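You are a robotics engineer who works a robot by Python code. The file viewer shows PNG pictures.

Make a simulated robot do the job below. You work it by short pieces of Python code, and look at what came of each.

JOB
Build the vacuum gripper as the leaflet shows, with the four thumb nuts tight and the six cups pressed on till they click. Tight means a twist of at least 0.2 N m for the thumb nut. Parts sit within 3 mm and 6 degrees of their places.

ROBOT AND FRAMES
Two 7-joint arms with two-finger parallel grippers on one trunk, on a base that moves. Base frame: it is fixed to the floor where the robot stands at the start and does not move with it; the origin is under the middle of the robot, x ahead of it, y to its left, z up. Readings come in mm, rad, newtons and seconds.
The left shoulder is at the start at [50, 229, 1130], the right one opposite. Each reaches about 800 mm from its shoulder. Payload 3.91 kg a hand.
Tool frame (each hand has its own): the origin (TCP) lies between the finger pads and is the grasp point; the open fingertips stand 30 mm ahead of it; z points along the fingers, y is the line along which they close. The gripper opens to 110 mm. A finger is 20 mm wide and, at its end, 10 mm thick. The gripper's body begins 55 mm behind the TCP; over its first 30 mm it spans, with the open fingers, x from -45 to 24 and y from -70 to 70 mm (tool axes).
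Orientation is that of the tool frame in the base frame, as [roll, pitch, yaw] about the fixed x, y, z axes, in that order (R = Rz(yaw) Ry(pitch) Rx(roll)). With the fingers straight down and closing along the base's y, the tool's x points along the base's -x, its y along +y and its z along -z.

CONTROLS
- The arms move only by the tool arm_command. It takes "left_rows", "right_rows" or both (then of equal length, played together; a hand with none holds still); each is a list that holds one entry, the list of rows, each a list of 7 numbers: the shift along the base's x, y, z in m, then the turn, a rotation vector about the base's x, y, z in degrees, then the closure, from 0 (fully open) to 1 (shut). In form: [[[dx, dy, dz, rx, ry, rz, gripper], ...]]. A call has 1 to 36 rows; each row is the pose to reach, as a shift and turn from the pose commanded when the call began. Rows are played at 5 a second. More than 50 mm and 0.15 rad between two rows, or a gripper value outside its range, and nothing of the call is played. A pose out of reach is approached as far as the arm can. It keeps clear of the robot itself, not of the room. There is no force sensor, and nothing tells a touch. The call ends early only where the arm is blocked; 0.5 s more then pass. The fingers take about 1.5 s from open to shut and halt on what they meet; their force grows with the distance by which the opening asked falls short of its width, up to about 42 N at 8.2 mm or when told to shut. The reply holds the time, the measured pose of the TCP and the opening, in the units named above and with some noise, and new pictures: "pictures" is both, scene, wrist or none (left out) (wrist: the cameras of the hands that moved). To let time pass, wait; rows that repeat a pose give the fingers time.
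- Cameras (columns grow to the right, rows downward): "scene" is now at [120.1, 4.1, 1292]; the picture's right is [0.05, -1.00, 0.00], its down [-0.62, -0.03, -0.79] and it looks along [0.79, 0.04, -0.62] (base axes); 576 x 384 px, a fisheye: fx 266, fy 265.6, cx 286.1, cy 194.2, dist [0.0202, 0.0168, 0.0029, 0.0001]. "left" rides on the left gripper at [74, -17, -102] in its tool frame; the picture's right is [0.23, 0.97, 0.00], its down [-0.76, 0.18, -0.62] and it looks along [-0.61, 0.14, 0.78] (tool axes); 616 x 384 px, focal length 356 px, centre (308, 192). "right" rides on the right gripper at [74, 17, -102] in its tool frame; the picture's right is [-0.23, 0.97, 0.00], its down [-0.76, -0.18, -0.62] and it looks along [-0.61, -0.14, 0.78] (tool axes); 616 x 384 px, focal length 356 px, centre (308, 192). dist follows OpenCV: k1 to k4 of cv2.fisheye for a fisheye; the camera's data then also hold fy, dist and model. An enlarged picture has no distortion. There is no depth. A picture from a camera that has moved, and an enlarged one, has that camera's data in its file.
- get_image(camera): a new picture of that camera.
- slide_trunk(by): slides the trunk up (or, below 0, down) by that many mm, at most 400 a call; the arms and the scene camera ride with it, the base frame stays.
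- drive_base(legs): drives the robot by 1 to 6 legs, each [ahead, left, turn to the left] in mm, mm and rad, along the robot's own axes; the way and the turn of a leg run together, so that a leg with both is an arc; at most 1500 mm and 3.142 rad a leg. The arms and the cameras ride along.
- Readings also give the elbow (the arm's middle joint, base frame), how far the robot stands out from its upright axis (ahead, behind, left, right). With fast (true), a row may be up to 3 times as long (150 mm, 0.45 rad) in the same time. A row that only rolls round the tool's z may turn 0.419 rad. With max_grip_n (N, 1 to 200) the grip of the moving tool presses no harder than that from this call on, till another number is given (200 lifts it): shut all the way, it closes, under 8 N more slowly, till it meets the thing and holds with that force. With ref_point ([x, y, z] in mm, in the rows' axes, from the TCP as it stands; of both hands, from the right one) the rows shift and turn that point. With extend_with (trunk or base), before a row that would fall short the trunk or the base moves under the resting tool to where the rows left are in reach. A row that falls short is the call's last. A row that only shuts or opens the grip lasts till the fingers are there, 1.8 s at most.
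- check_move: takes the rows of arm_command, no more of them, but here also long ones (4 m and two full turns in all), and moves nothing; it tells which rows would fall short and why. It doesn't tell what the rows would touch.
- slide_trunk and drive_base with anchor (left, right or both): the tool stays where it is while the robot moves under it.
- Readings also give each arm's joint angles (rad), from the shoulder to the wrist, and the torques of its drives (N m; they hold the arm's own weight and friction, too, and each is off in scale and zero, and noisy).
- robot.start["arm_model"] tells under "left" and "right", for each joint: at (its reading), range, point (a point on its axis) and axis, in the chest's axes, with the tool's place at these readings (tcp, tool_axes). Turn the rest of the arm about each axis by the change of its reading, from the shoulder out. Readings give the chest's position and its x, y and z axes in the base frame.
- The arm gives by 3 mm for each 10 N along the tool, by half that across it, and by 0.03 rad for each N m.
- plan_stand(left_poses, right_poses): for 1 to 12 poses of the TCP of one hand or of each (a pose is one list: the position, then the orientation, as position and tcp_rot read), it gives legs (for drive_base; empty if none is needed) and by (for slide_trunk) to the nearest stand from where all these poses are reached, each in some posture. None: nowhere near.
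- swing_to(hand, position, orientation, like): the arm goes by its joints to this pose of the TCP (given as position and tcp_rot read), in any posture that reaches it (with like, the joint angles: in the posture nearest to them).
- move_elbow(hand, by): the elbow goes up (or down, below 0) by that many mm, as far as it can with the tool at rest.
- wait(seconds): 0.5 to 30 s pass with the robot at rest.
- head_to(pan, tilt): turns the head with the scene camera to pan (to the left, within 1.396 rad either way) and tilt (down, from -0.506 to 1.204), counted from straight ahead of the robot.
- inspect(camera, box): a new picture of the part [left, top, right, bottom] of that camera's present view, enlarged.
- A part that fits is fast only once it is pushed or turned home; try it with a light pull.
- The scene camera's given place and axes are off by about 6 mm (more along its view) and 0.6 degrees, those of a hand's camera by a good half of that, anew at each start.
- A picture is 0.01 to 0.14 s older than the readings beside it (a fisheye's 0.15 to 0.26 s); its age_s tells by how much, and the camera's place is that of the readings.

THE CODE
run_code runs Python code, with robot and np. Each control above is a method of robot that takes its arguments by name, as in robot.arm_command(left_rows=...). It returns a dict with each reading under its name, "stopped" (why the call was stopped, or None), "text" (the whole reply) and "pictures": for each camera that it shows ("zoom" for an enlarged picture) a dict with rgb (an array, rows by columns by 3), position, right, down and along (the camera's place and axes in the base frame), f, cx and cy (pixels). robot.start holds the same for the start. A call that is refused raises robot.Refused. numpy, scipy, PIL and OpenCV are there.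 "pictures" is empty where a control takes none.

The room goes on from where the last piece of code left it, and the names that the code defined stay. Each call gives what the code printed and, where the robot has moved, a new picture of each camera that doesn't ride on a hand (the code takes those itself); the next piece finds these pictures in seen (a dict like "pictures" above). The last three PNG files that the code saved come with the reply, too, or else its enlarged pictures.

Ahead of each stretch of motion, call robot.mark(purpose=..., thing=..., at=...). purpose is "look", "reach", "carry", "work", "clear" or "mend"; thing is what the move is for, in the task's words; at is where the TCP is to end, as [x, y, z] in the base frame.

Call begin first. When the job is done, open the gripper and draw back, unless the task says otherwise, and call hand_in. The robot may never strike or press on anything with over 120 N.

Request:
begin()

```text
The code runs in /workdir/runs/start0.
t: 0.0
left_position: [392.7, 136.6, 1149.1]
left_tcp_rot: [3.141, 0.003, -3.14]
left_width: 110.0
left_joint angles: [1.953, 0.637, -1.361, 1.791, -1.154, 1.913, -1.881]
left_joint torques: [14.01, -1.21, 3.41, -2.05, -0.04, -0.01, -0.11]
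left_elbow: [288.7, 397.9, 1234.0]
right_position: [364.3, -201.3, 1103.9]
right_tcp_rot: [-3.141, 0.0, 3.142]
right_width: 110.1
right_joint angles: [1.669, 0.853, -1.114, 2.03, -1.253, 2.011, -1.88]
right_joint torques: [11.0, 0.43, 7.28, -2.04, 0.03, -0.04, -0.1]
right_elbow: [265.5, -450.2, 1160.8]
trunk travel left (down, up): [-350.0, 153.0]
robot x, y, heading: [0.3, 0.5, -0.003]
stands out: [438.0, 295.0, 462.0, 519.0]
chest position: [0.2, 0.3, 1127.7]
chest axes: [[1.0, 0.0, 0.0], [0.0, 1.0, 0.0], [0.0, 0.0, 1.0]]
head pan, tilt: [0.045, 0.663]
at 0 s; pictures: scene
```

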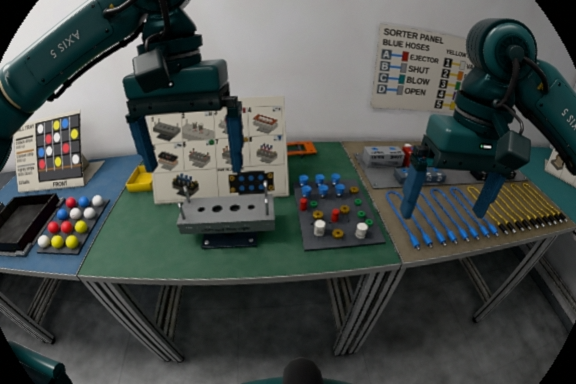

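```python
from PIL import Image
import json
print(robot.start.keys())
print(robot.start["arm_model"])
def save(p,name):
    Image.fromarray(np.asarray(p['rgb']).astype(np.uint8)).save(name)
r=robot.inspect(camera="scene",box=[140,90,300,210])
print({k:v for k,v in r['pictures']['zoom'].items() if k!='rgb'}, r['pictures']['zoom']['rgb'].shape)
save(r['pictures']['zoom'],'a.png')
r=robot.inspect(camera="scene",box=[280,160,400,260])
save(r['pictures']['zoom'],'b.png')
r=robot.inspect(camera="scene",box=[165,165,295,260])
save(r['pictures']['zoom'],'c.png')
```

```text
dict_keys(['stopped', 'text', 't', 'left_position', 'left_tcp_rot', 'left_width', 'left_joint angles', 'left_joint torques', 'left_elbow', 'right_position', 'right_tcp_rot', 'right_width', 'right_joint angles', 'right_joint torques', 'right_elbow', 'trunk travel left (down, up)', 'robot x, y, heading', 'stands out', 'chest position', 'chest axes', 'head pan, tilt', 'pictures', 'arm_model'])
{'left': {'at': [1.9532, 0.63792, -1.36066, 1.79141, -1.15349, 1.91218, -1.88094], 'range': [[-1.15192, 2.96706], [-0.40143, 2.56563], [-2.56563, 2.56563], [0.03491, 2.51327], [-2.86234, 2.86234], [-2.00713, 2.00713], [-3.00197, 3.00197]], 'point': [[50.0, 164.6, 0.0], [50.0, 229.0, 0.0], [119.3, 284.4, 27.9], [290.3, 397.9, 101.2], [334.5, 320.0, 141.0], [393.3, 137.0, 209.4], [393.4, 137.0, 154.4]], 'axis': [[0.0, -1.0, 0.0], [-0.3732, 0.0, 0.9277], [-0.7453, -0.5955, -0.2998], [0.4802, -0.1675, -0.861], [-0.2882, 0.897, -0.3353], [0.952, 0.3061, 0.0007], [-0.0009, 0.0003, 1.0]], 'slides': [False, False, False, False, False, False, False], 'tcp': [393.5, 136.9, 19.4], 'tool_axes': [[-1.0, -0.0009, -0.0009], [-0.0009, 1.0, -0.0003], [0.0009, -0.0003, -1.0]]}, 'right': {'at': [1.66941, 0.85399, -1.113, 2.02982, -1.25367,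 2.00992, -1.87902], 'range': [[-1.15192, 2.96706], [-0.40143, 2.56563], [-2.56563, 2.56563], [0.03491, 2.51327], [-2.86234, 2.86234], [-2.00713, 2.00713], [-3.00197, 3.00197]], 'point': [[50.0, -164.6, 0.0], [50.0, -229.0, 0.0], [110.8, -299.1, 6.0], [265.3, -450.9, 30.2], [308.9, -376.5, 76.6], [365.0, -200.5, 163.4], [365.0, -200.5, 108.4]], 'axis': [[0.0, -1.0, 0.0], [0.0984, 0.0, -0.9951], [0.6537, -0.7539, 0.0646], [-0.4199, -0.2903, 0.8599], [0.2747, 0.8623, 0.4253], [-0.9528, 0.3036, -0.0001], [0.0001, 0.0001, -1.0]], 'slides': [False, False, False, False, False, False, False], 'tcp': [365.0, -200.5, -26.6], 'tool_axes': [[-1.0, 0.0002, -0.0001], [0.0002, 1.0, 0.0001], [0.0001, 0.0001, -1.0]]}}
{'position': array([ 120.1,    4.1, 1292. ]), 'right': array([ 0.0451, -0.999 ,  0.    ]), 'down': array([-0.6157, -0.0278, -0.7875]), 'along': array([ 0.7867,  0.0355, -0.6163]), 'f': 828.7, 'cx': 530.2, 'cy': 450.1, 'age_s': 0.226} (576, 576, 3)
at 0 s; pictures: a.png, b.png, c.png
```

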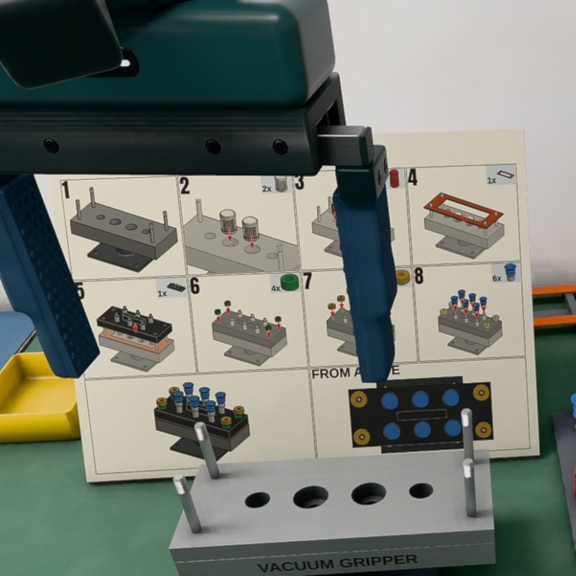

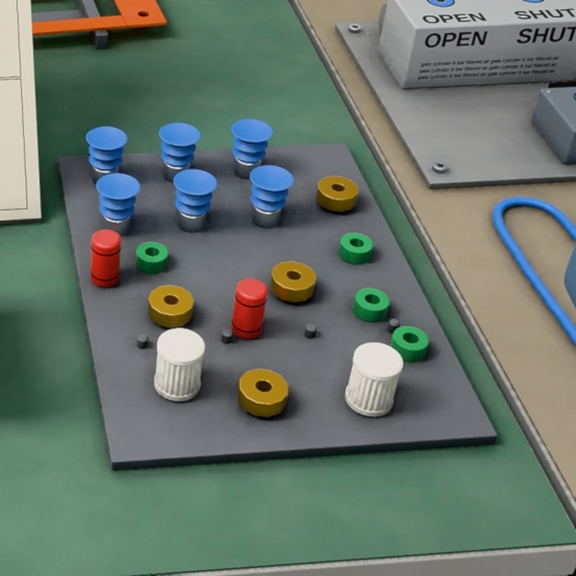

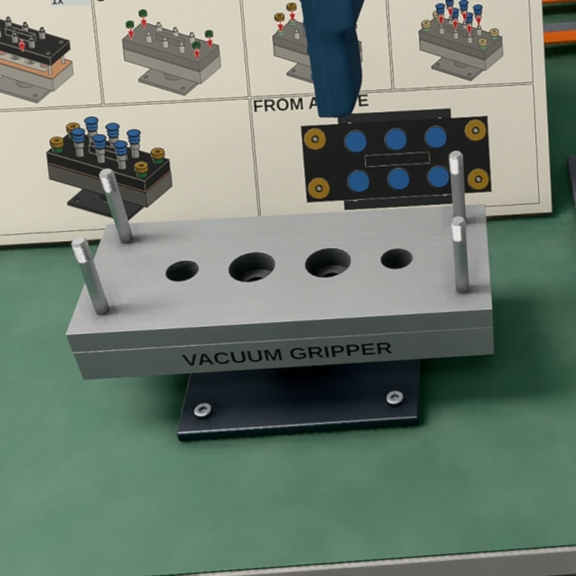

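```python
def zoom(cam,box,name=None):
    r=robot.inspect(camera=cam,box=box); p=r['pictures']['zoom']
    if name: save(p,name)
    return p
zoom("scene",[150,108,220,165],'a.png')
zoom("scene",[215,105,285,162],'b.png')
zoom("scene",[150,135,220,200],'c.png')
```

```text
at 0 s; pictures: a.png, b.png, c.png
```

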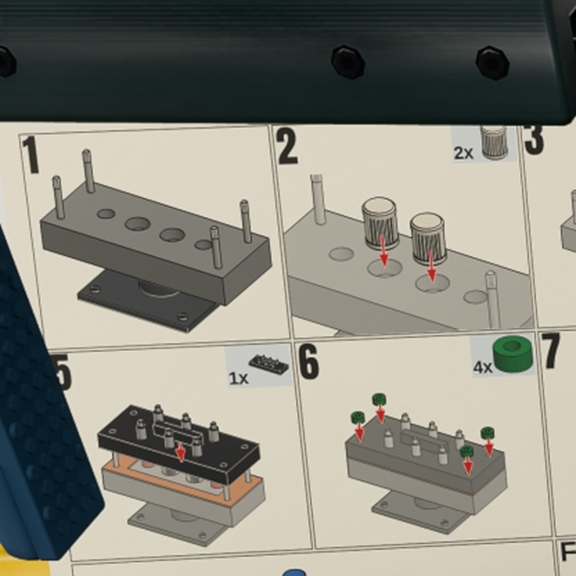

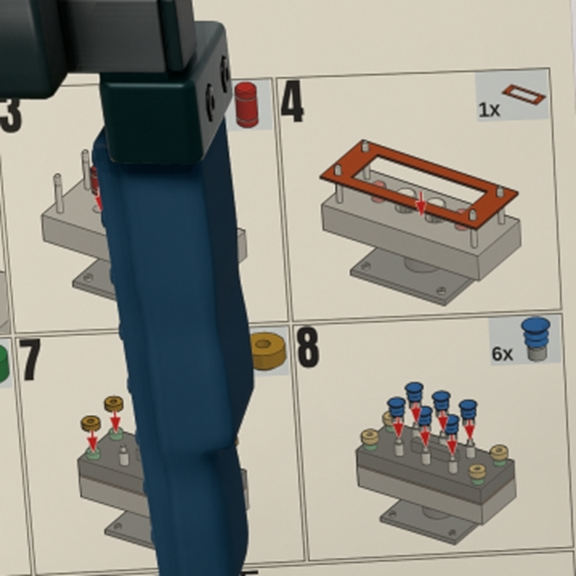

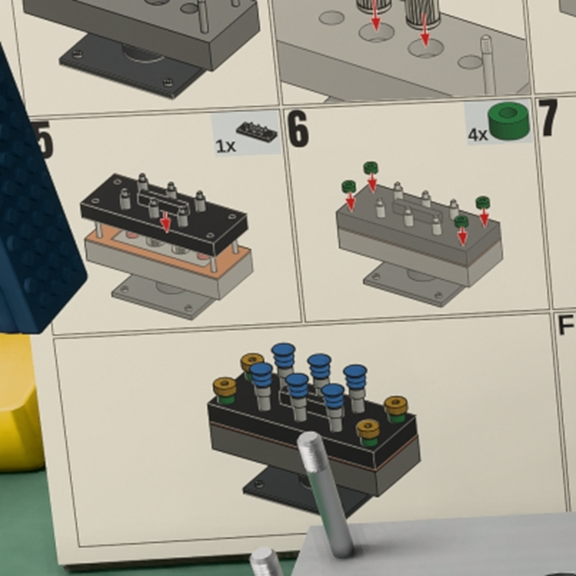

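```python
L=robot.get_image(camera="left")['pictures']['left']; save(L,'a.png')
R=robot.get_image(camera="right")['pictures']['right']; save(R,'b.png')
for p in (L,R): print({k:v for k,v in p.items() if k!='rgb'})
zoom("scene",[260,120,350,180],'c.png')
```

```text
{'position': array([ 319.3,  119.7, 1250. ]), 'right': array([-2.279e-01,  9.736e-01, -5.000e-04]), 'down': array([0.7606, 0.1784, 0.6243]), 'along': array([ 0.608 ,  0.1419, -0.7812]), 'f': 356.1, 'cx': 308.0, 'cy': 192.0, 'age_s': 0.113}
{'position': array([ 291.3, -183.5, 1203.1]), 'right': array([ 2.273e-01,  9.738e-01, -7.000e-04]), 'down': array([ 0.7616, -0.1774,  0.6233]), 'along': array([ 0.6069, -0.1423, -0.782 ]), 'f': 356.1, 'cx': 308.0, 'cy': 192.0, 'age_s': 0.116}
at 0 s; pictures: a.png, b.png, c.png
```

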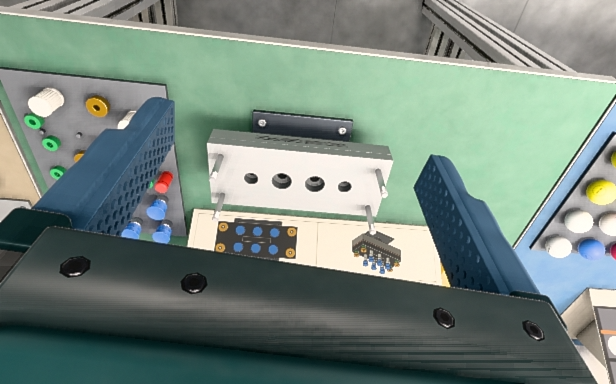

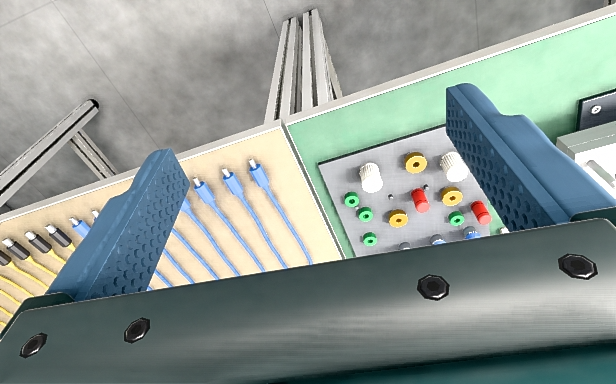

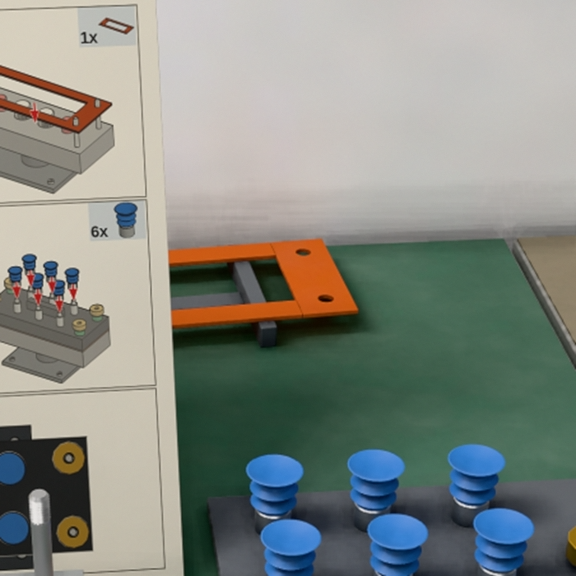

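```python
import cv2
from scipy.spatial.transform import Rotation as Rot
S=robot.get_image(camera="scene")['pictures']['scene']
print({k:v for k,v in S.items() if k!='rgb'})
def ray(p,u,v):
    if 'dist' in p and p.get('dist') is not None:
        K=np.array([[p['f'],0,p['cx']],[0,p.get('fy',p['f']),p['cy']],[0,0,1]])
        q=cv2.fisheye.undistortPoints(np.array([[[u,v]]],float),K,np.array(p['dist'],float))[0,0]
        x,y=q
    else:
        x=(u-p['cx'])/p['f']; y=(v-p['cy'])/p['f']
    d=x*np.array(p['right'])+y*np.array(p['down'])+np.array(p['along'])
    return np.array(p['position'],float), d/np.linalg.norm(d)
def onz(p,u,v,z):
    o,d=ray(p,u,v); return o+d*(z-o[2])/d[2]
def tri(*obs):
    A=np.zeros((3,3));b=np.zeros(3);rs=[]
    for p,u,v in obs:
        o,d=ray(p,u,v); M=np.eye(3)-np.outer(d,d); A+=M;b+=M@o; rs.append((o,M))
    X=np.linalg.solve(A,b)
    return X,[round(float(np.linalg.norm(M@(X-o))),1) for o,M in rs]
def proj(p,X):
    d=np.array(X,float)-np.array(p['position'])
    x=d@np.array(p['right']);y=d@np.array(p['down']);z=d@np.array(p['along'])
    if p.get('dist') is not None:
        K=np.array([[p['f'],0,p['cx']],[0,p.get('fy',p['f']),p['cy']],[0,0,1]])
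        q=cv2.fisheye.distortPoints(np.array([[[x/z,y/z]]],float),K,np.array(p['dist'],float))[0,0]
        return q
    return np.array([p['cx']+p['f']*x/z,p['cy']+p['f']*y/z])
np.set_printoptions(precision=2,suppress=True)
zoom("scene",[60,60,260,260],'a.png')
zoom("scene",[250,60,450,260],'b.png')
Lz=zoom("left",[190,90,410,250],'c.png')
print(Lz['rgb'].shape)
```

```text
{'position': array([ 120.1,    4.1, 1292. ]), 'right': array([ 0.0451, -0.999 ,  0.    ]), 'down': array([-0.6157, -0.0278, -0.7875]), 'along': array([ 0.7867,  0.0355, -0.6163]), 'f': 266.0, 'cx': 286.1, 'cy': 194.2, 'fy': 265.6, 'dist': array([0.0202, 0.0168, 0.0029, 0.0001]), 'model': 'fisheye', 'age_s': 0.226}
(384, 616, 3)
at 0 s; pictures: a.png, b.png, c.png
```

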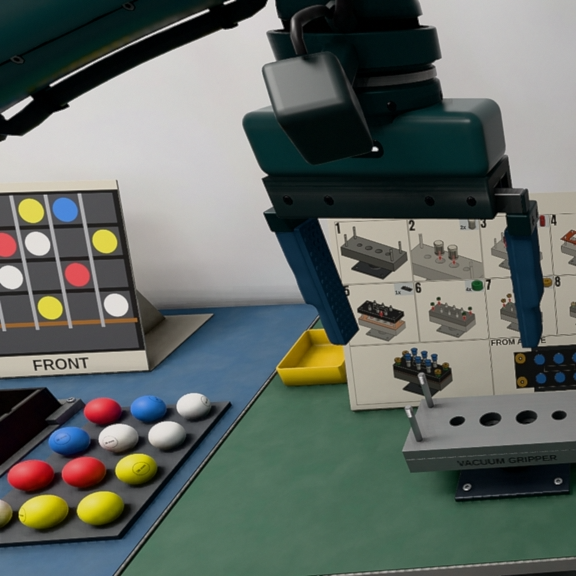

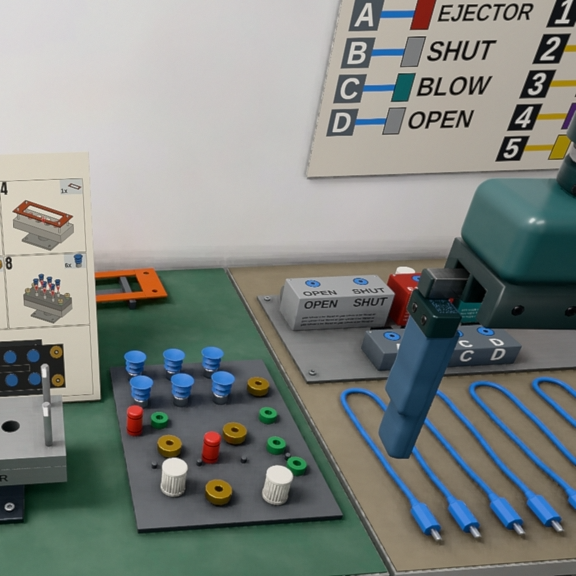

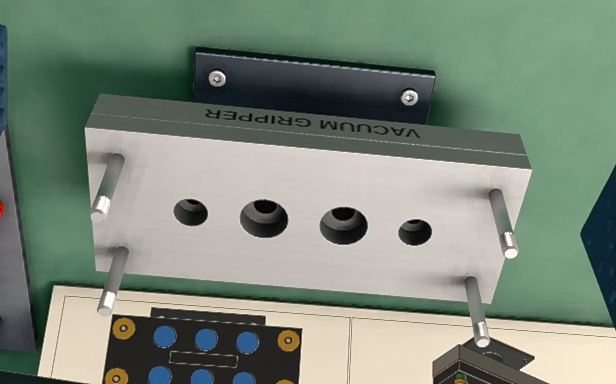

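```python
Sz=zoom("scene",[165,160,285,260],'a.png')
St=zoom("scene",[290,160,390,260],'b.png')
Rz=zoom("right",[310,120,510,250],'c.png')
```

```text
at 0 s; pictures: a.png, b.png, c.png
```

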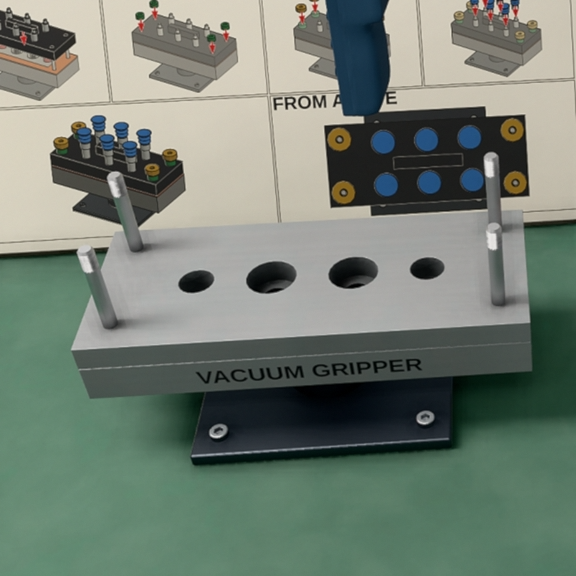

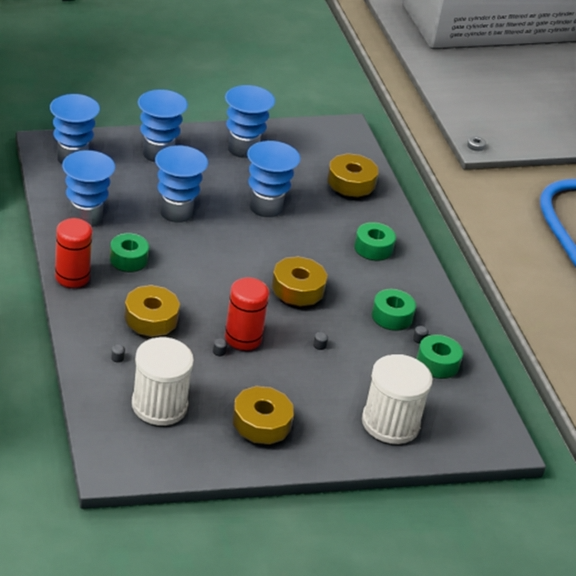

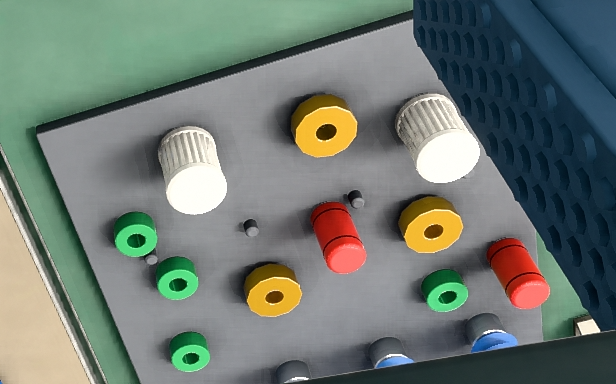

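```python
pairs={'h1':((196,281),(415,232)),'h2':((271,277),(343,225)),'h3':((353,273),(264,218)),'h4':((427,268),(190,212)),
'stud FL top':((85,251),(511,252)),'stud BL top':((114,177),(483,341)),'stud FR top':((494,229),(98,215)),'stud BR top':((491,158),(104,311)),
'stud FL base':((110,324),(497,193)),'stud FR base':((499,301),(116,158)),
'corner FL':((73,350),(531,169)),'corner FR':((530,324),(85,127)),'cornerBR':((523,210),(96,269)),
'screwL':((218,431),(409,97)),'screwR':((425,418),(217,78))}
for k,(a,b) in pairs.items(): print(k,*tri((Sz,*a),(Lz,*b)))
pairs={'filtL':((164,358),(447,157)),'filtR':((401,376),(196,189)),'nut1':((264,407),(326,131)),'nut2':((152,303),(433,231)),'nut3':((299,274),(274,296)),
'red1':((249,292),(346,256)),'red2':((74,231),(530,292)),'g1':((129,245),(446,296)),'g2':((375,234),(190,357)),'g3':((394,302),(178,284)),'g4':((441,349),(136,240)),
'trayFR':((544,467),(36,132))}
for k,(a,b) in pairs.items(): print(k,*tri((St,*a),(Rz,*b)))
```

```text
h1 [602.79 240.12 857.27] [2.0, 2.0]
h2 [604.65 197.52 860.61] [2.1, 2.1]
h3 [609.45 152.39 861.3 ] [2.0, 2.0]
h4 [612.55 110.99 864.11] [2.0, 2.0]
stud FL top [569.61 277.98 905.21] [1.8, 1.8]
stud BL top [634.74 286.38 904.61] [2.2, 2.2]
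stud FR top [585.81  68.59 915.14] [1.6, 1.6]
stud BR top [647.83  76.35 916.19] [2.2, 2.2]
stud FL base [567.42 277.12 855.54] [1.3, 1.3]
stud FR base [584.68  67.9  866.17] [1.7, 1.7]
corner FL [549.16 290.75 853.37] [1.3, 1.3]
corner FR [571.6   50.18 862.41] [1.8, 1.8]
cornerBR [666.55  62.06 864.72] [1.6, 1.6]
screwL [555.38 227.67 786.3 ] [1.8, 1.8]
screwR [567.11 111.56 790.23] [1.6, 1.6]
filtL [591.15 -59.   832.54] [0.7, 0.7]
filtR [ 587.02 -166.26  829.34] [0.3, 0.3]
nut1 [ 579.53 -105.46  814.29] [0.4, 0.4]
nut2 [650.14 -57.92 813.03] [1.0, 1.0]
nut3 [ 679.21 -134.9   809.73] [0.9, 0.9]
red1 [ 640.26 -102.9   830.87] [0.9, 0.9]
red2 [681.04 -18.56 832.85] [1.2, 1.2]
g1 [701.27 -48.81 807.5 ] [1.0, 1.0]
g2 [ 721.11 -181.94  803.36] [0.8, 0.8]
g3 [ 664.46 -181.4   805.27] [0.7, 0.7]
g4 [ 630.2  -197.74  805.96] [0.4, 0.4]
trayFR [ 564.58 -233.08  795.46] [0.7, 0.7]
at 0 s; pictures: none, as the robot has not moved
```

```python
for k,(u,v) in {'leaf BL':(155,204),'leaf BR':(289,196),'table FL':(78,277),'table FR':(402,265),'table BR':(341,142),'gasket R front':(316,153),'gasket R back':(311,142),'yellow':(127,190)}.items():
    print(k,onz(S,u,v,790))
o,d=ray(S,286,97)
for x in (700,730,760,790,820): print(o+d*(x-o[0])/d[0])
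A=zoom("scene",[255,85,335,205],'a.png')
B=zoom("scene",[110,140,180,210],'b.png')
```

```text
leaf BL [692.06 443.88 790.  ]
leaf BR [752.42  23.82 790.  ]
table FL [387.18 557.52 790.  ]
table FR [ 494.07 -261.2   790.  ]
table BR [1130.07 -182.94  790.  ]
gasket R front [1025.27  -71.02  790.  ]
gasket R back [1119.09  -54.8   790.  ]
yellow [759.64 594.82 790.  ]
[ 700.     30.49 1112.96]
[ 730.     31.86 1103.7 ]
[ 760.     33.23 1094.43]
[ 790.     34.59 1085.17]
[ 820.     35.96 1075.91]
at 0 s; pictures: a.png, b.png
```

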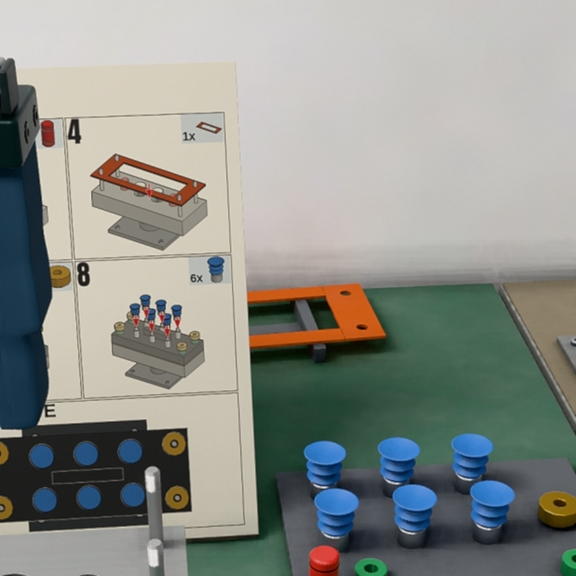

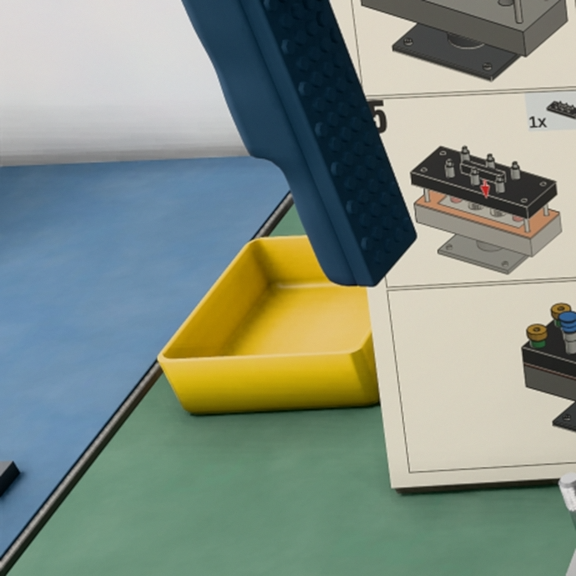

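```python
import time
for k,(u,v) in {'legL':(177,362),'legL2':(160,360),'legR':(337,355),'legR2':(357,352),'base front':(302,378)}.items():
    print(k,onz(S,u,v,0),onz(S,u,v,250))
down=[np.pi,0,np.pi]
for P in ([1020,50,830],[1020,250,830],[1020,-30,830]):
    print(P,'R',robot.plan_stand(right_poses=[P+down])['text'])
    print(P,'L',robot.plan_stand(left_poses=[P+down])['text'])
zoom("scene",[120,260,420,384],'a.png')
```

```text
legL [429.03 545.85   0.  ] [369.25 441.02 250.  ]
legL2 [421.11 636.88   0.  ] [362.86 514.44 250.  ]
legR [ 531.79 -221.04    0.  ] [ 452.13 -177.47  250.  ]
legR2 [ 543.84 -320.61    0.  ] [ 461.85 -257.78  250.  ]
base front [416.34 -54.89   0.  ] [359.02 -43.48 250.  ]
[1020, 50, 830] R legs: [[225.0, 75.0, 0.0], [0.0, 0.0, 1.047]]
by: -100.0
[1020, 50, 830] L legs: [[225.0, 0.0, 0.0], [0.0, 0.0, -1.047]]
by: -100.0
[1020, 250, 830] R legs: [[225.0, 150.0, 0.0], [0.0, 0.0, 1.571]]
by: -100.0
[1020, 250, 830] L legs: [[225.0, 150.0, 0.0], [0.0, 0.0, -1.047]]
by: -100.0
[1020, -30, 830] R legs: [[225.0, 0.0, 0.0], [0.0, 0.0, 1.047]]
by: -100.0
[1020, -30, 830] L legs: [[225.0, -75.0, 0.0], [0.0, 0.0, -1.047]]
by: -100.0
at 0 s; pictures: scene, a.png
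```

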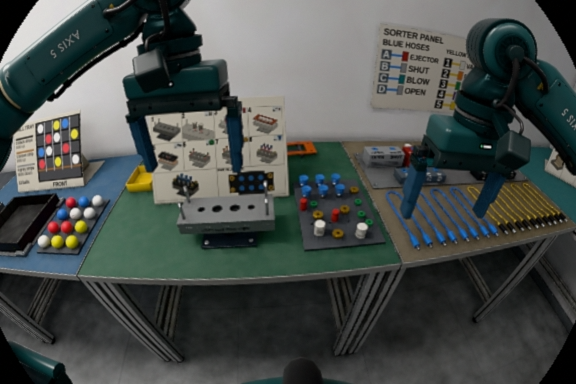

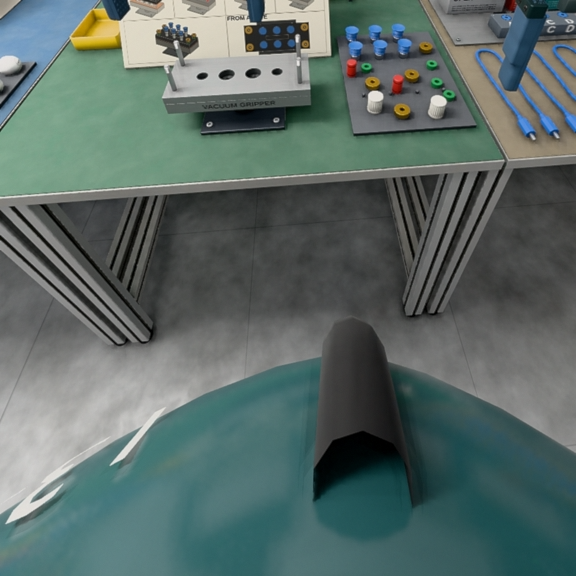

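```python
robot.mark(purpose="look",thing="cover plate of the vacuum gripper",at=[364,-201,1104])
r=robot.head_to(pan=-0.9,tilt=0.6); save(r['pictures']['scene'],'a.png')
r=robot.head_to(pan=0.9,tilt=0.6); save(r['pictures']['scene'],'b.png')
print(r['text'])
```

```text
t: 3.8
left_position: [392.7, 136.6, 1149.1]
left_tcp_rot: [3.141, 0.003, -3.14]
left_width: 110.0
left_joint angles: [1.953, 0.637, -1.361, 1.791, -1.154, 1.913, -1.881]
left_joint torques: [13.85, -1.48, 4.0, -2.18, 0.0, 0.0, -0.04]
left_elbow: [288.7, 397.9, 1234.0]
right_position: [364.3, -201.3, 1103.9]
right_tcp_rot: [-3.141, 0.0, 3.142]
right_width: 110.1
right_joint angles: [1.669, 0.853, -1.114, 2.03, -1.253, 2.011, -1.88]
right_joint torques: [10.94, 0.45, 7.29, -2.15, 0.01, -0.04, -0.06]
right_elbow: [265.5, -450.2, 1160.8]
trunk travel left (down, up): [-350.0, 153.0]
robot x, y, heading: [0.3, 0.5, -0.003]
stands out: [438.0, 295.0, 463.0, 519.0]
chest position: [0.2, 0.3, 1127.7]
chest axes: [[1.0, 0.0, 0.0], [0.0, 1.0, 0.0], [0.0, 0.0, 1.0]]
head pan, tilt: [0.899, 0.6]
at 4 s; pictures: scene, a.png, b.png
```

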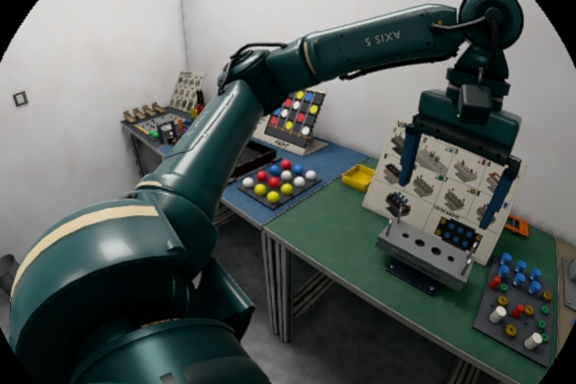

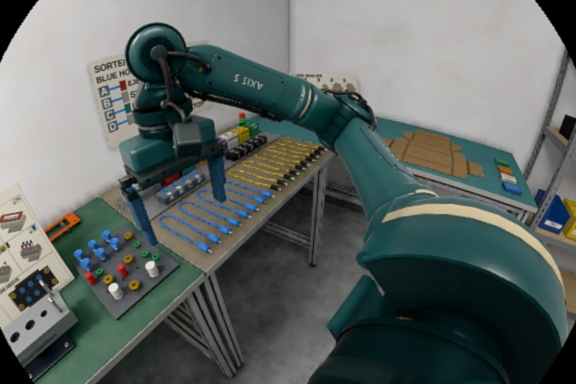

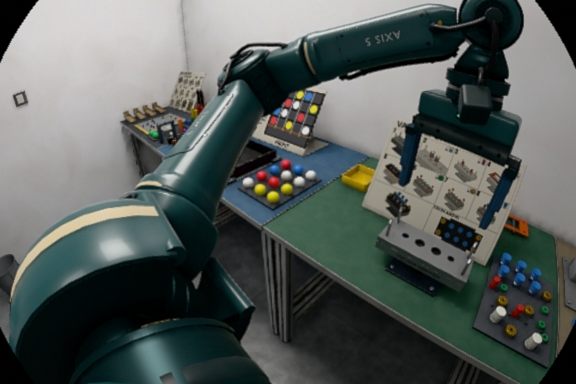

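```python
S2=robot.get_image(camera="scene")['pictures']['scene']
print({k:v for k,v in S2.items() if k!='rgb'})
Z2a=zoom("scene",[410,125,520,225],'a.png')
Z2b=zoom("scene",[360,195,490,305],'b.png')
Z2c=zoom("scene",[465,200,575,370],'c.png')
```

```text
{'position': array([  87.4,   72.9, 1297.9]), 'right': array([ 0.78, -0.62,  0.  ]), 'down': array([-0.35, -0.44, -0.83]), 'along': array([ 0.51,  0.65, -0.56]), 'f': 266.0, 'cx': 286.1, 'cy': 194.2, 'fy': 265.6, 'dist': array([0.02, 0.02, 0.  , 0.  ]), 'model': 'fisheye', 'age_s': 0.217}
at 4 s; pictures: a.png, b.png, c.png
```

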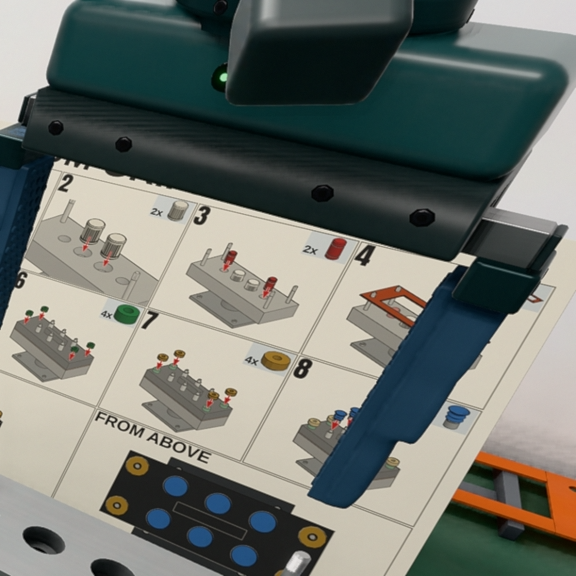

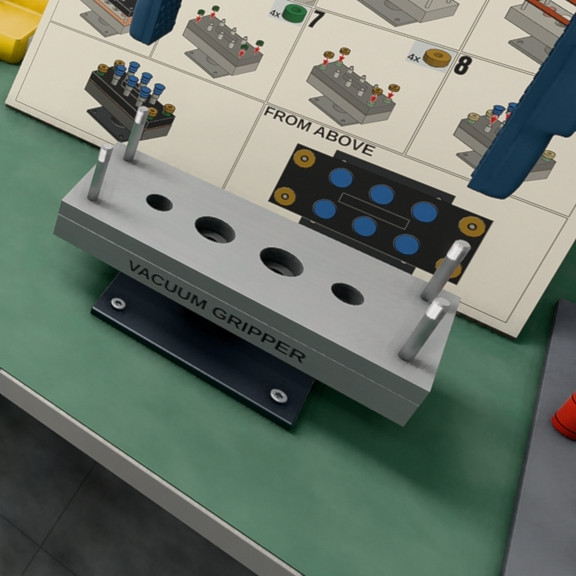

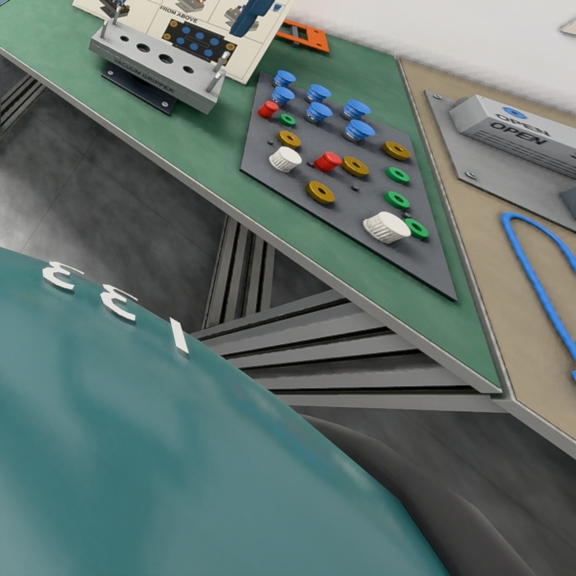

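```python
zoom("scene",[440,158,476,194],'a.png')
zoom("scene",[420,150,452,182],'b.png')
zoom("scene",[432,182,466,216],'c.png')
```

```text
at 4 s; pictures: a.png, b.png, c.png
```

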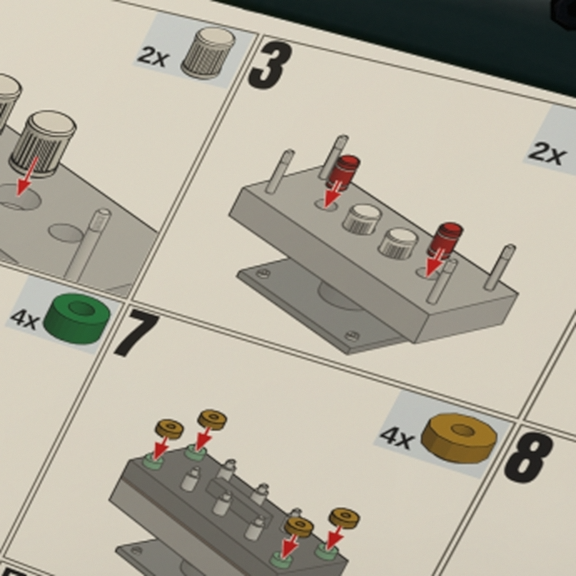

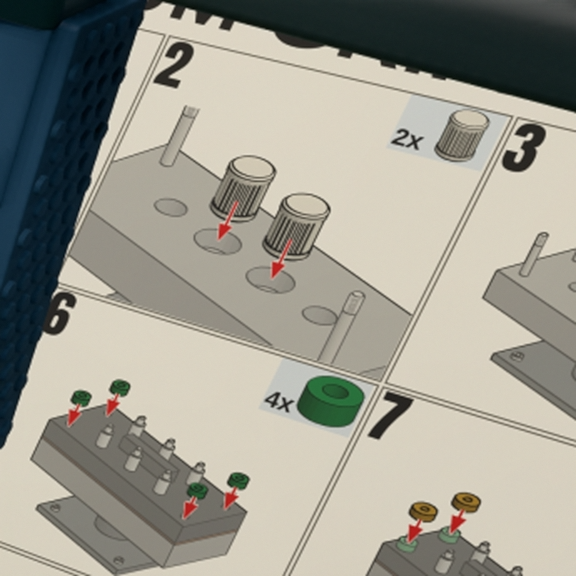

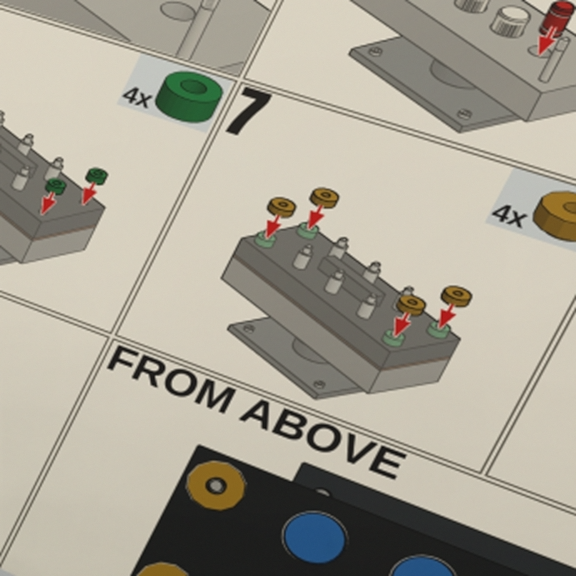

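```python
AM=robot.start["arm_model"]
def fk(hand,q,chest=np.array([0,0,1127.7]),CA=np.eye(3),full=False):
    m=AM[hand]; T=np.eye(4); pts=[];axs=[]
    for i in range(7):
        a=np.array(m['axis'][i]);a/=np.linalg.norm(a);p=np.array(m['point'][i])
        pts.append((T@np.r_[p,1])[:3]);axs.append(T[:3,:3]@a)
        Rm=Rot.from_rotvec(a*(q[i]-m['at'][i])).as_matrix()
        Ti=np.eye(4);Ti[:3,:3]=Rm;Ti[:3,3]=p-Rm@p
        T=T@Ti
    pos=(T@np.r_[m['tcp'],1])[:3]; Rt=T[:3,:3]@np.array(m['tool_axes']).T
    if full: return chest+CA@pos,CA@Rt,np.array([chest+CA@p for p in pts]),np.array([CA@a for a in axs])
    return chest+CA@pos,CA@Rt
q=robot.start['right_joint angles']
p,Rt,pts,axs=fk('right',q,full=True);print(p,pts)
print(np.linalg.norm(pts[3]-pts[1]),np.linalg.norm(pts[5]-pts[3]))
yaw=np.pi+0.13
poses=[[590,-59,830,np.pi,0,yaw],[587,-166,830,np.pi,0,yaw],[790,-130,830,np.pi,0,yaw],[570,278,920,np.pi,0,yaw],[635,286,920,np.pi,0,yaw],[586,68,920,np.pi,0,yaw]]
print(robot.plan_stand(right_poses=poses)['text'])
for x in (900,950,1000,1050,1100,1150):
    print(x,robot.plan_stand(right_poses=[[x,100,830,np.pi,0,np.pi/2+0.13]])['text'].replace('\n',' '))
zoom("scene",[150,220,330,384],'a.png')
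```

```text
[ 364.73 -200.38 1100.7 ] [[  50.   -164.6  1127.7 ]
 [  50.   -229.   1127.7 ]
 [ 110.87 -299.04 1133.68]
 [ 265.54 -450.68 1157.82]
 [ 309.11 -376.19 1204.11]
 [ 365.12 -200.06 1290.7 ]
 [ 365.01 -200.15 1235.7 ]]
310.65373089149006 300.636806629265
legs: [[225.0, 150.0, 0.0], [0.0, 0.0, 0.262]]
by: 0.0
900 legs: [[225.0, 75.0, 0.0], [0.0, 0.0, 1.047]] by: 0.0
950 legs: [[225.0, 150.0, 0.0], [0.0, 0.0, 1.047]] by: -100.0
1000 legs: [[225.0, 150.0, 0.0], [0.0, 0.0, 1.047]] by: -100.0
1050 legs: None by: None
1100 legs: None by: None
1150 legs: None by: None
at 4 s; pictures: scene, a.png
```

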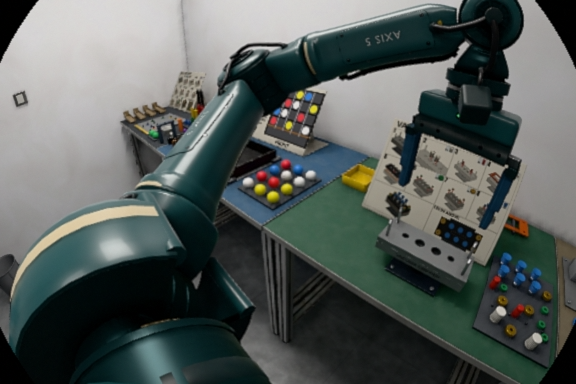

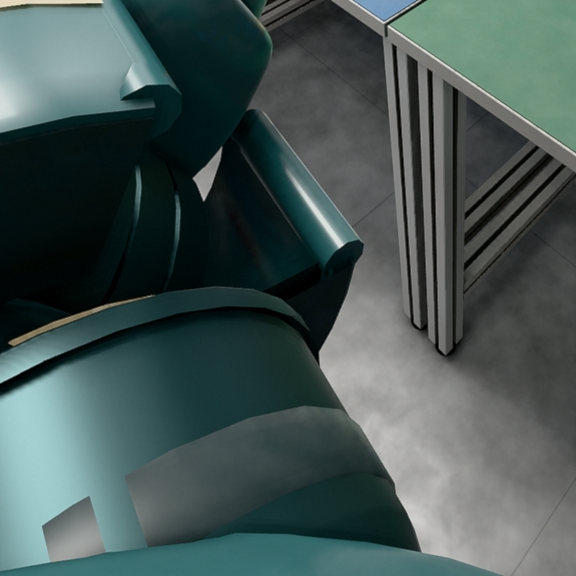

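```python
ST={'r':robot.start}
def upd(r):
    if 'right_position' in r: ST['r']=r
    return r
def pose(hand):
    r=ST['r']; return np.array(r[hand+'_position'],float), Rot.from_euler('xyz',r[hand+'_tcp_rot'])
def Rdown(psi_deg):
    # fingers down, tool x (camera side) pointing to azimuth psi
    return Rot.from_euler('xyz',[np.pi,0,np.radians(psi_deg)])
GR={'left':0.0,'right':0.0}
def clos(w): return float(np.clip(1-w/110.,0,1))
def plan_rows(hand,wps,step=40.,astep=0.13,ease=True,start=None):
    """wps: list of dict(p,R,g,step) absolute; returns rows relative to the present pose; corners rounded by caller"""
    p0,R0=pose(hand) if start is None else start
    rows=[];p,R,g=p0,R0,GR[hand]
    for w in wps:
        p1=np.array(w.get('p',p),float);R1=w.get('R',R);g1=w.get('g',g)
        rv=(R1*R.inv()).as_rotvec()
        n=max(1,int(np.ceil(max(np.linalg.norm(p1-p)/w.get('step',step),np.linalg.norm(rv)/w.get('astep',astep)))),w.get('n',1))
        for i in range(1,n+1):
            s=i/n
            Ri=Rot.from_rotvec(rv*s)*R
            rows.append(list((p+(p1-p)*s-p0)/1000)+list(np.degrees((Ri*R0.inv()).as_rotvec()))+[float(np.clip(g+(g1-g)*s,0,1))])
        p,R,g=p1,R1,g1
    return [[float(x) for x in r] for r in rows]
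def brief(r,hand='right'):
    print('t',r['t'],'stopped',r['stopped'],hand,np.array(r[hand+'_position']),'rpy deg',np.degrees(r[hand+'_tcp_rot']),'w',r[hand+'_width'])
    print('   q',np.array(r[hand+'_joint angles']),'tau',np.array(r[hand+'_joint torques']),'elbow',r[hand+'_elbow'],'chest z',r['chest position'][2])
def play(hand,rows,show=True,**kw):
    r=upd(robot.arm_command(**{hand+'_rows':[rows]},**kw)); GR[hand]=rows[-1][6]
    if show: brief(r,hand)
    if r['stopped']: print(r['text'])
    return r
def go(hand,wps,step=40.,astep=0.13,**kw):
    return play(hand,plan_rows(hand,wps,step,astep),**kw)
def chk(hand,wps,**kw):
    rows=plan_rows(hand,wps,**kw); print(len(rows),robot.check_move(**{hand+'_rows':[rows]})['text'])
RL=Rot.from_euler('x',-45,degrees=True)*Rdown(180)
print(RL.as_matrix())
chk('left',[dict(p=[300,290,1100],R=RL)])
```

```text
[[-1.    0.    0.  ]
 [ 0.    0.71 -0.71]
 [-0.   -0.71 -0.71]]
7 every row is in reach
at 4 s; pictures: scene
```

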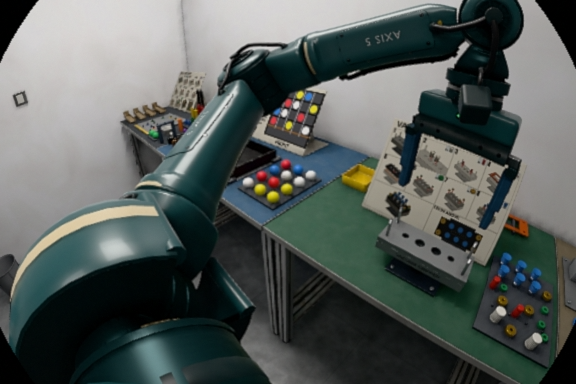

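```python
CAMN={'left':dict(t=np.array([74,-17,-102.]),right=[0.23,0.97,0],down=[-0.76,0.18,-0.62],along=[-0.61,0.14,0.78]),
      'right':dict(t=np.array([74,17,-102.]),right=[-0.23,0.97,0],down=[-0.76,-0.18,-0.62],along=[-0.61,-0.14,0.78])}
# exact nominal mounts from the pictures
for h,pic in (('left',L),('right',R)):
    p0=np.array(robot.start[h+'_position']);R0=Rot.from_euler('xyz',robot.start[h+'_tcp_rot']).as_matrix()
    print(h,R0.T@(pic['position']-p0),[np.round(R0.T@pic[k],4).tolist() for k in ('right','down','along')])
def simcam(h,p,Rr):
    M=Rr.as_matrix();c=CAMN[h]
    return dict(position=np.array(p)+M@c['t'],right=M@c['right'],down=M@c['down'],along=M@c['along'],f=356.1,cx=308,cy=192)
Hd=Rot.from_euler('z',0.2)
pts={'FL':[570,278,900],'BL':[635,286,900],'FR':[586,68,900],'BR':[648,76,900],'mid':[607,175,860]}
for P,rx,ry in (([300,290,1100],-45,0),([300,290,1100],-55,-15),([320,300,1080],-55,-20),([300,290,1080],-60,-20)):
    RL=Rot.from_euler('y',ry,degrees=True)*Rot.from_euler('x',rx,degrees=True)*Rdown(180)
    c=simcam('left',Hd.apply(P)+[160,130,0],Hd*RL)
    print(P,rx,ry,c['position'],{k:proj(c,v).round().tolist() for k,v in pts.items()})
    chk('left',[dict(p=P,R=RL)])
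```

```text
left [  73.12  -16.72 -101.13] [[0.2263, 0.974, 0.0004], [-0.7628, 0.1776, -0.6219], [-0.6059, 0.1405, 0.7831]]
right [ 72.99  17.77 -99.21] [[-0.2277, 0.9737, 0.0001], [-0.7615, -0.1781, -0.6232], [-0.6068, -0.1421, 0.7821]]
[300, 290, 1100] -45 0 [ 311.94  518.02 1184.15] {'FL': [268.0, 115.0], 'BL': [258.0, 157.0], 'FR': [180.0, 32.0], 'BR': [178.0, 72.0], 'mid': [241.0, 86.0]}
7 every row is in reach
[300, 290, 1100] -55 -15 [ 293.32  528.23 1150.81] {'FL': [339.0, 81.0], 'BL': [332.0, 124.0], 'FR': [254.0, 3.0], 'BR': [257.0, 44.0], 'mid': [314.0, 51.0]}
8 every row is in reach
[320, 300, 1080] -55 -20 [ 306.93  541.19 1122.75] {'FL': [328.0, 51.0], 'BL': [326.0, 98.0], 'FR': [240.0, -25.0], 'BR': [247.0, 19.0], 'mid': [305.0, 22.0]}
8 every row is in reach
[300, 290, 1080] -60 -20 [ 290.36  533.78 1116.45] {'FL': [356.0, 78.0], 'BL': [352.0, 121.0], 'FR': [275.0, -0.0], 'BR': [279.0, 40.0], 'mid': [336.0, 45.0]}
9 every row is in reach
at 4 s; pictures: scene
```

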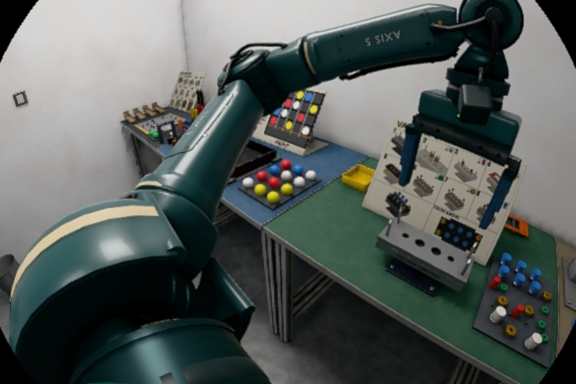

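```python
upd(robot.head_to(pan=-0.3,tilt=0.8))
RL=Rot.from_euler('y',2,degrees=True)*Rot.from_euler('x',-52,degrees=True)*Rdown(180)
robot.mark(purpose="clear",thing="left hand, out of the work area",at=[300,290,1100])
r=go('left',[dict(p=[300,290,1100],R=RL)])
robot.mark(purpose="reach",thing="stand at the table, for the filters",at=[557,5,1104])
r=upd(robot.drive_base(legs=[[172,113,0.2]]))
print(r['text'])
L1=robot.get_image(camera="left")['pictures']['left']; save(L1,'a.png')
R1=robot.get_image(camera="right")['pictures']['right']; save(R1,'b.png')
```

```text
t 7.7 stopped None left [ 301.9  289.9 1100.7] rpy deg [-127.77   -1.78 -179.85] w 110.0
   q [ 1.59  1.69 -1.29  2.08 -0.59  1.44 -2.65] tau [ 4.36  0.55  3.41 -0.78  0.59 -0.29 -0.05] elbow [32.5, 539.9, 1134.3] chest z 1130.8
t: 9.6
left_position: [397.1, 474.2, 1099.5]
left_tcp_rot: [-2.233, -0.034, -2.936]
left_width: 110.0
left_joint angles: [1.595, 1.688, -1.293, 2.084, -0.595, 1.44, -2.649]
left_joint torques: [5.31, -0.32, 3.75, -1.07, 0.57, -0.3, -0.05]
left_elbow: [85.5, 661.8, 1136.1]
right_position: [558.0, 5.6, 1104.3]
right_tcp_rot: [3.141, 0.001, -2.94]
right_width: 110.1
right_joint angles: [1.669, 0.855, -1.114, 2.032, -1.255, 2.009, -1.88]
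right_joint torques: [10.69, 0.61, 7.32, -2.03, 0.01, -0.05, -0.09]
right_elbow: [510.2, -260.7, 1162.6]
trunk travel left (down, up): [-351.0, 152.0]
robot x, y, heading: [163.8, 131.0, 0.201]
stands out: [410.0, 295.0, 598.0, 519.0]
chest position: [159.8, 128.1, 1132.1]
chest axes: [[0.9798, 0.2, -0.0002], [-0.2, 0.9798, -0.0002], [0.0001, 0.0002, 1.0]]
head pan, tilt: [-0.298, 0.799]
at 10 s; pictures: scene, a.png, b.png
```

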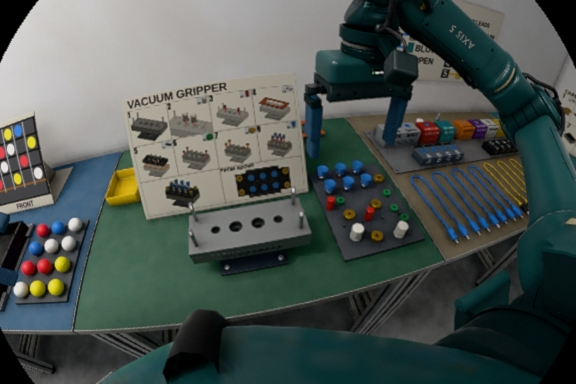

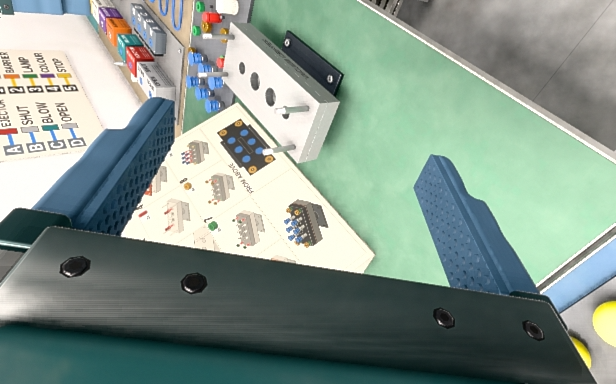

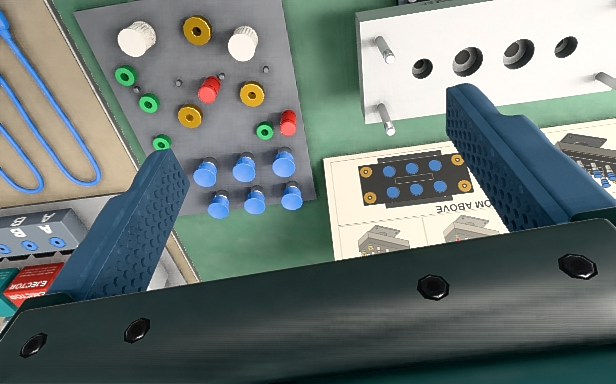

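```python
S1=robot.get_image(camera="scene")['pictures']['scene']
zoom("scene",[120,70,310,230],'a.png')
zoom("scene",[205,80,305,170],'b.png')
zoom("scene",[150,150,300,220],'c.png')
for h,pic in (('left',L1),('right',R1)):
    p0,R0=pose(h);R0=R0.as_matrix()
    print(h,R0.T@(pic['position']-p0),[np.round(R0.T@pic[k],4).tolist() for k in ('right','down','along')])
```

```text
left [  73.85  -18.27 -101.2 ] [[0.2236, 0.9746, 0.0005], [-0.7631, 0.1754, -0.622], [-0.6062, 0.1387, 0.783]]
right [ 75.74  17.5  -99.87] [[-0.2263, 0.974, 0.0], [-0.763, -0.1773, -0.6216], [-0.6055, -0.1407, 0.7833]]
at 10 s; pictures: a.png, b.png, c.png
```

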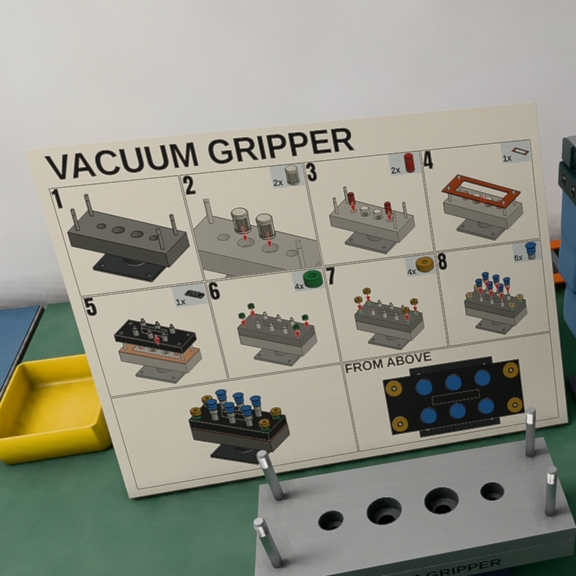

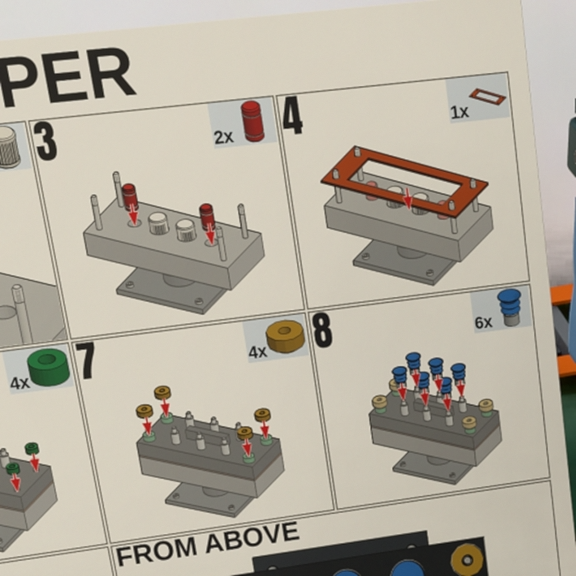

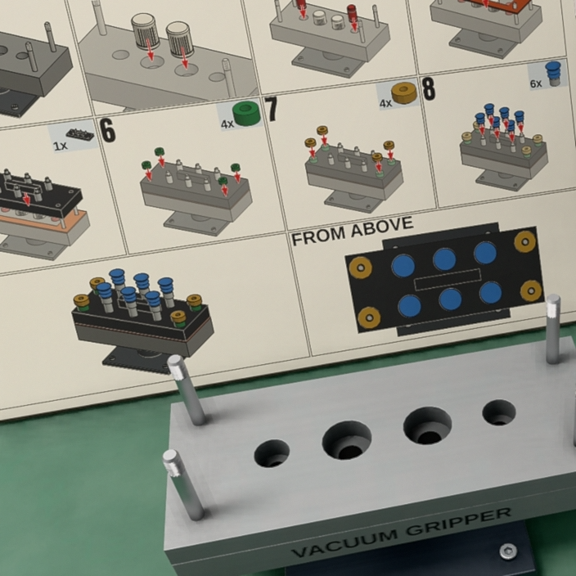

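```python
t0=time.time()
for box in ([100,50,254,146],[100,50,200,150],[100.5,50.25,203.17,114.25]):
    p=zoom("right",box); print(p['rgb'].shape,p['f'],p['cx'],p['cy'],p['position'],p['along'],time.time()-t0)
for box in ([200,180,296,276],[200,180,296,244]):
    p=zoom("scene",box); print(p['rgb'].shape,p['f'],p['cx'],p['cy'],p['position'],p['along'],time.time()-t0)
print(R1['position'],R1['along'].tolist(),R1['f'])
```

```text
(384, 616, 3) 1424.2 832.0 568.0 [ 480.2    7.5 1204.1] [ 0.62 -0.02 -0.78] 1.0899672508239746
(384, 616, 3) 1367.2 914.7 545.3 [ 480.2    7.5 1204.1] [ 0.62 -0.02 -0.78] 1.851193904876709
(384, 616, 3) 2135.6 1244.6 850.6 [ 480.2    7.5 1204.1] [ 0.62 -0.02 -0.78] 2.4415016174316406
(576, 576, 3) 1499.4 518.2 83.0 [ 273.   126.4 1280.9] [ 0.69 -0.07 -0.72] 3.735797882080078
(576, 576, 3) 1531.0 518.0 180.1 [ 273.   126.4 1280.9] [ 0.69 -0.07 -0.72] 5.049819469451904
[ 480.2    7.5 1204.1] [0.6221, -0.016, -0.7828] 356.1
at 10 s; pictures: 066_zoom.png, 067_zoom.png, 068_zoom.png
```

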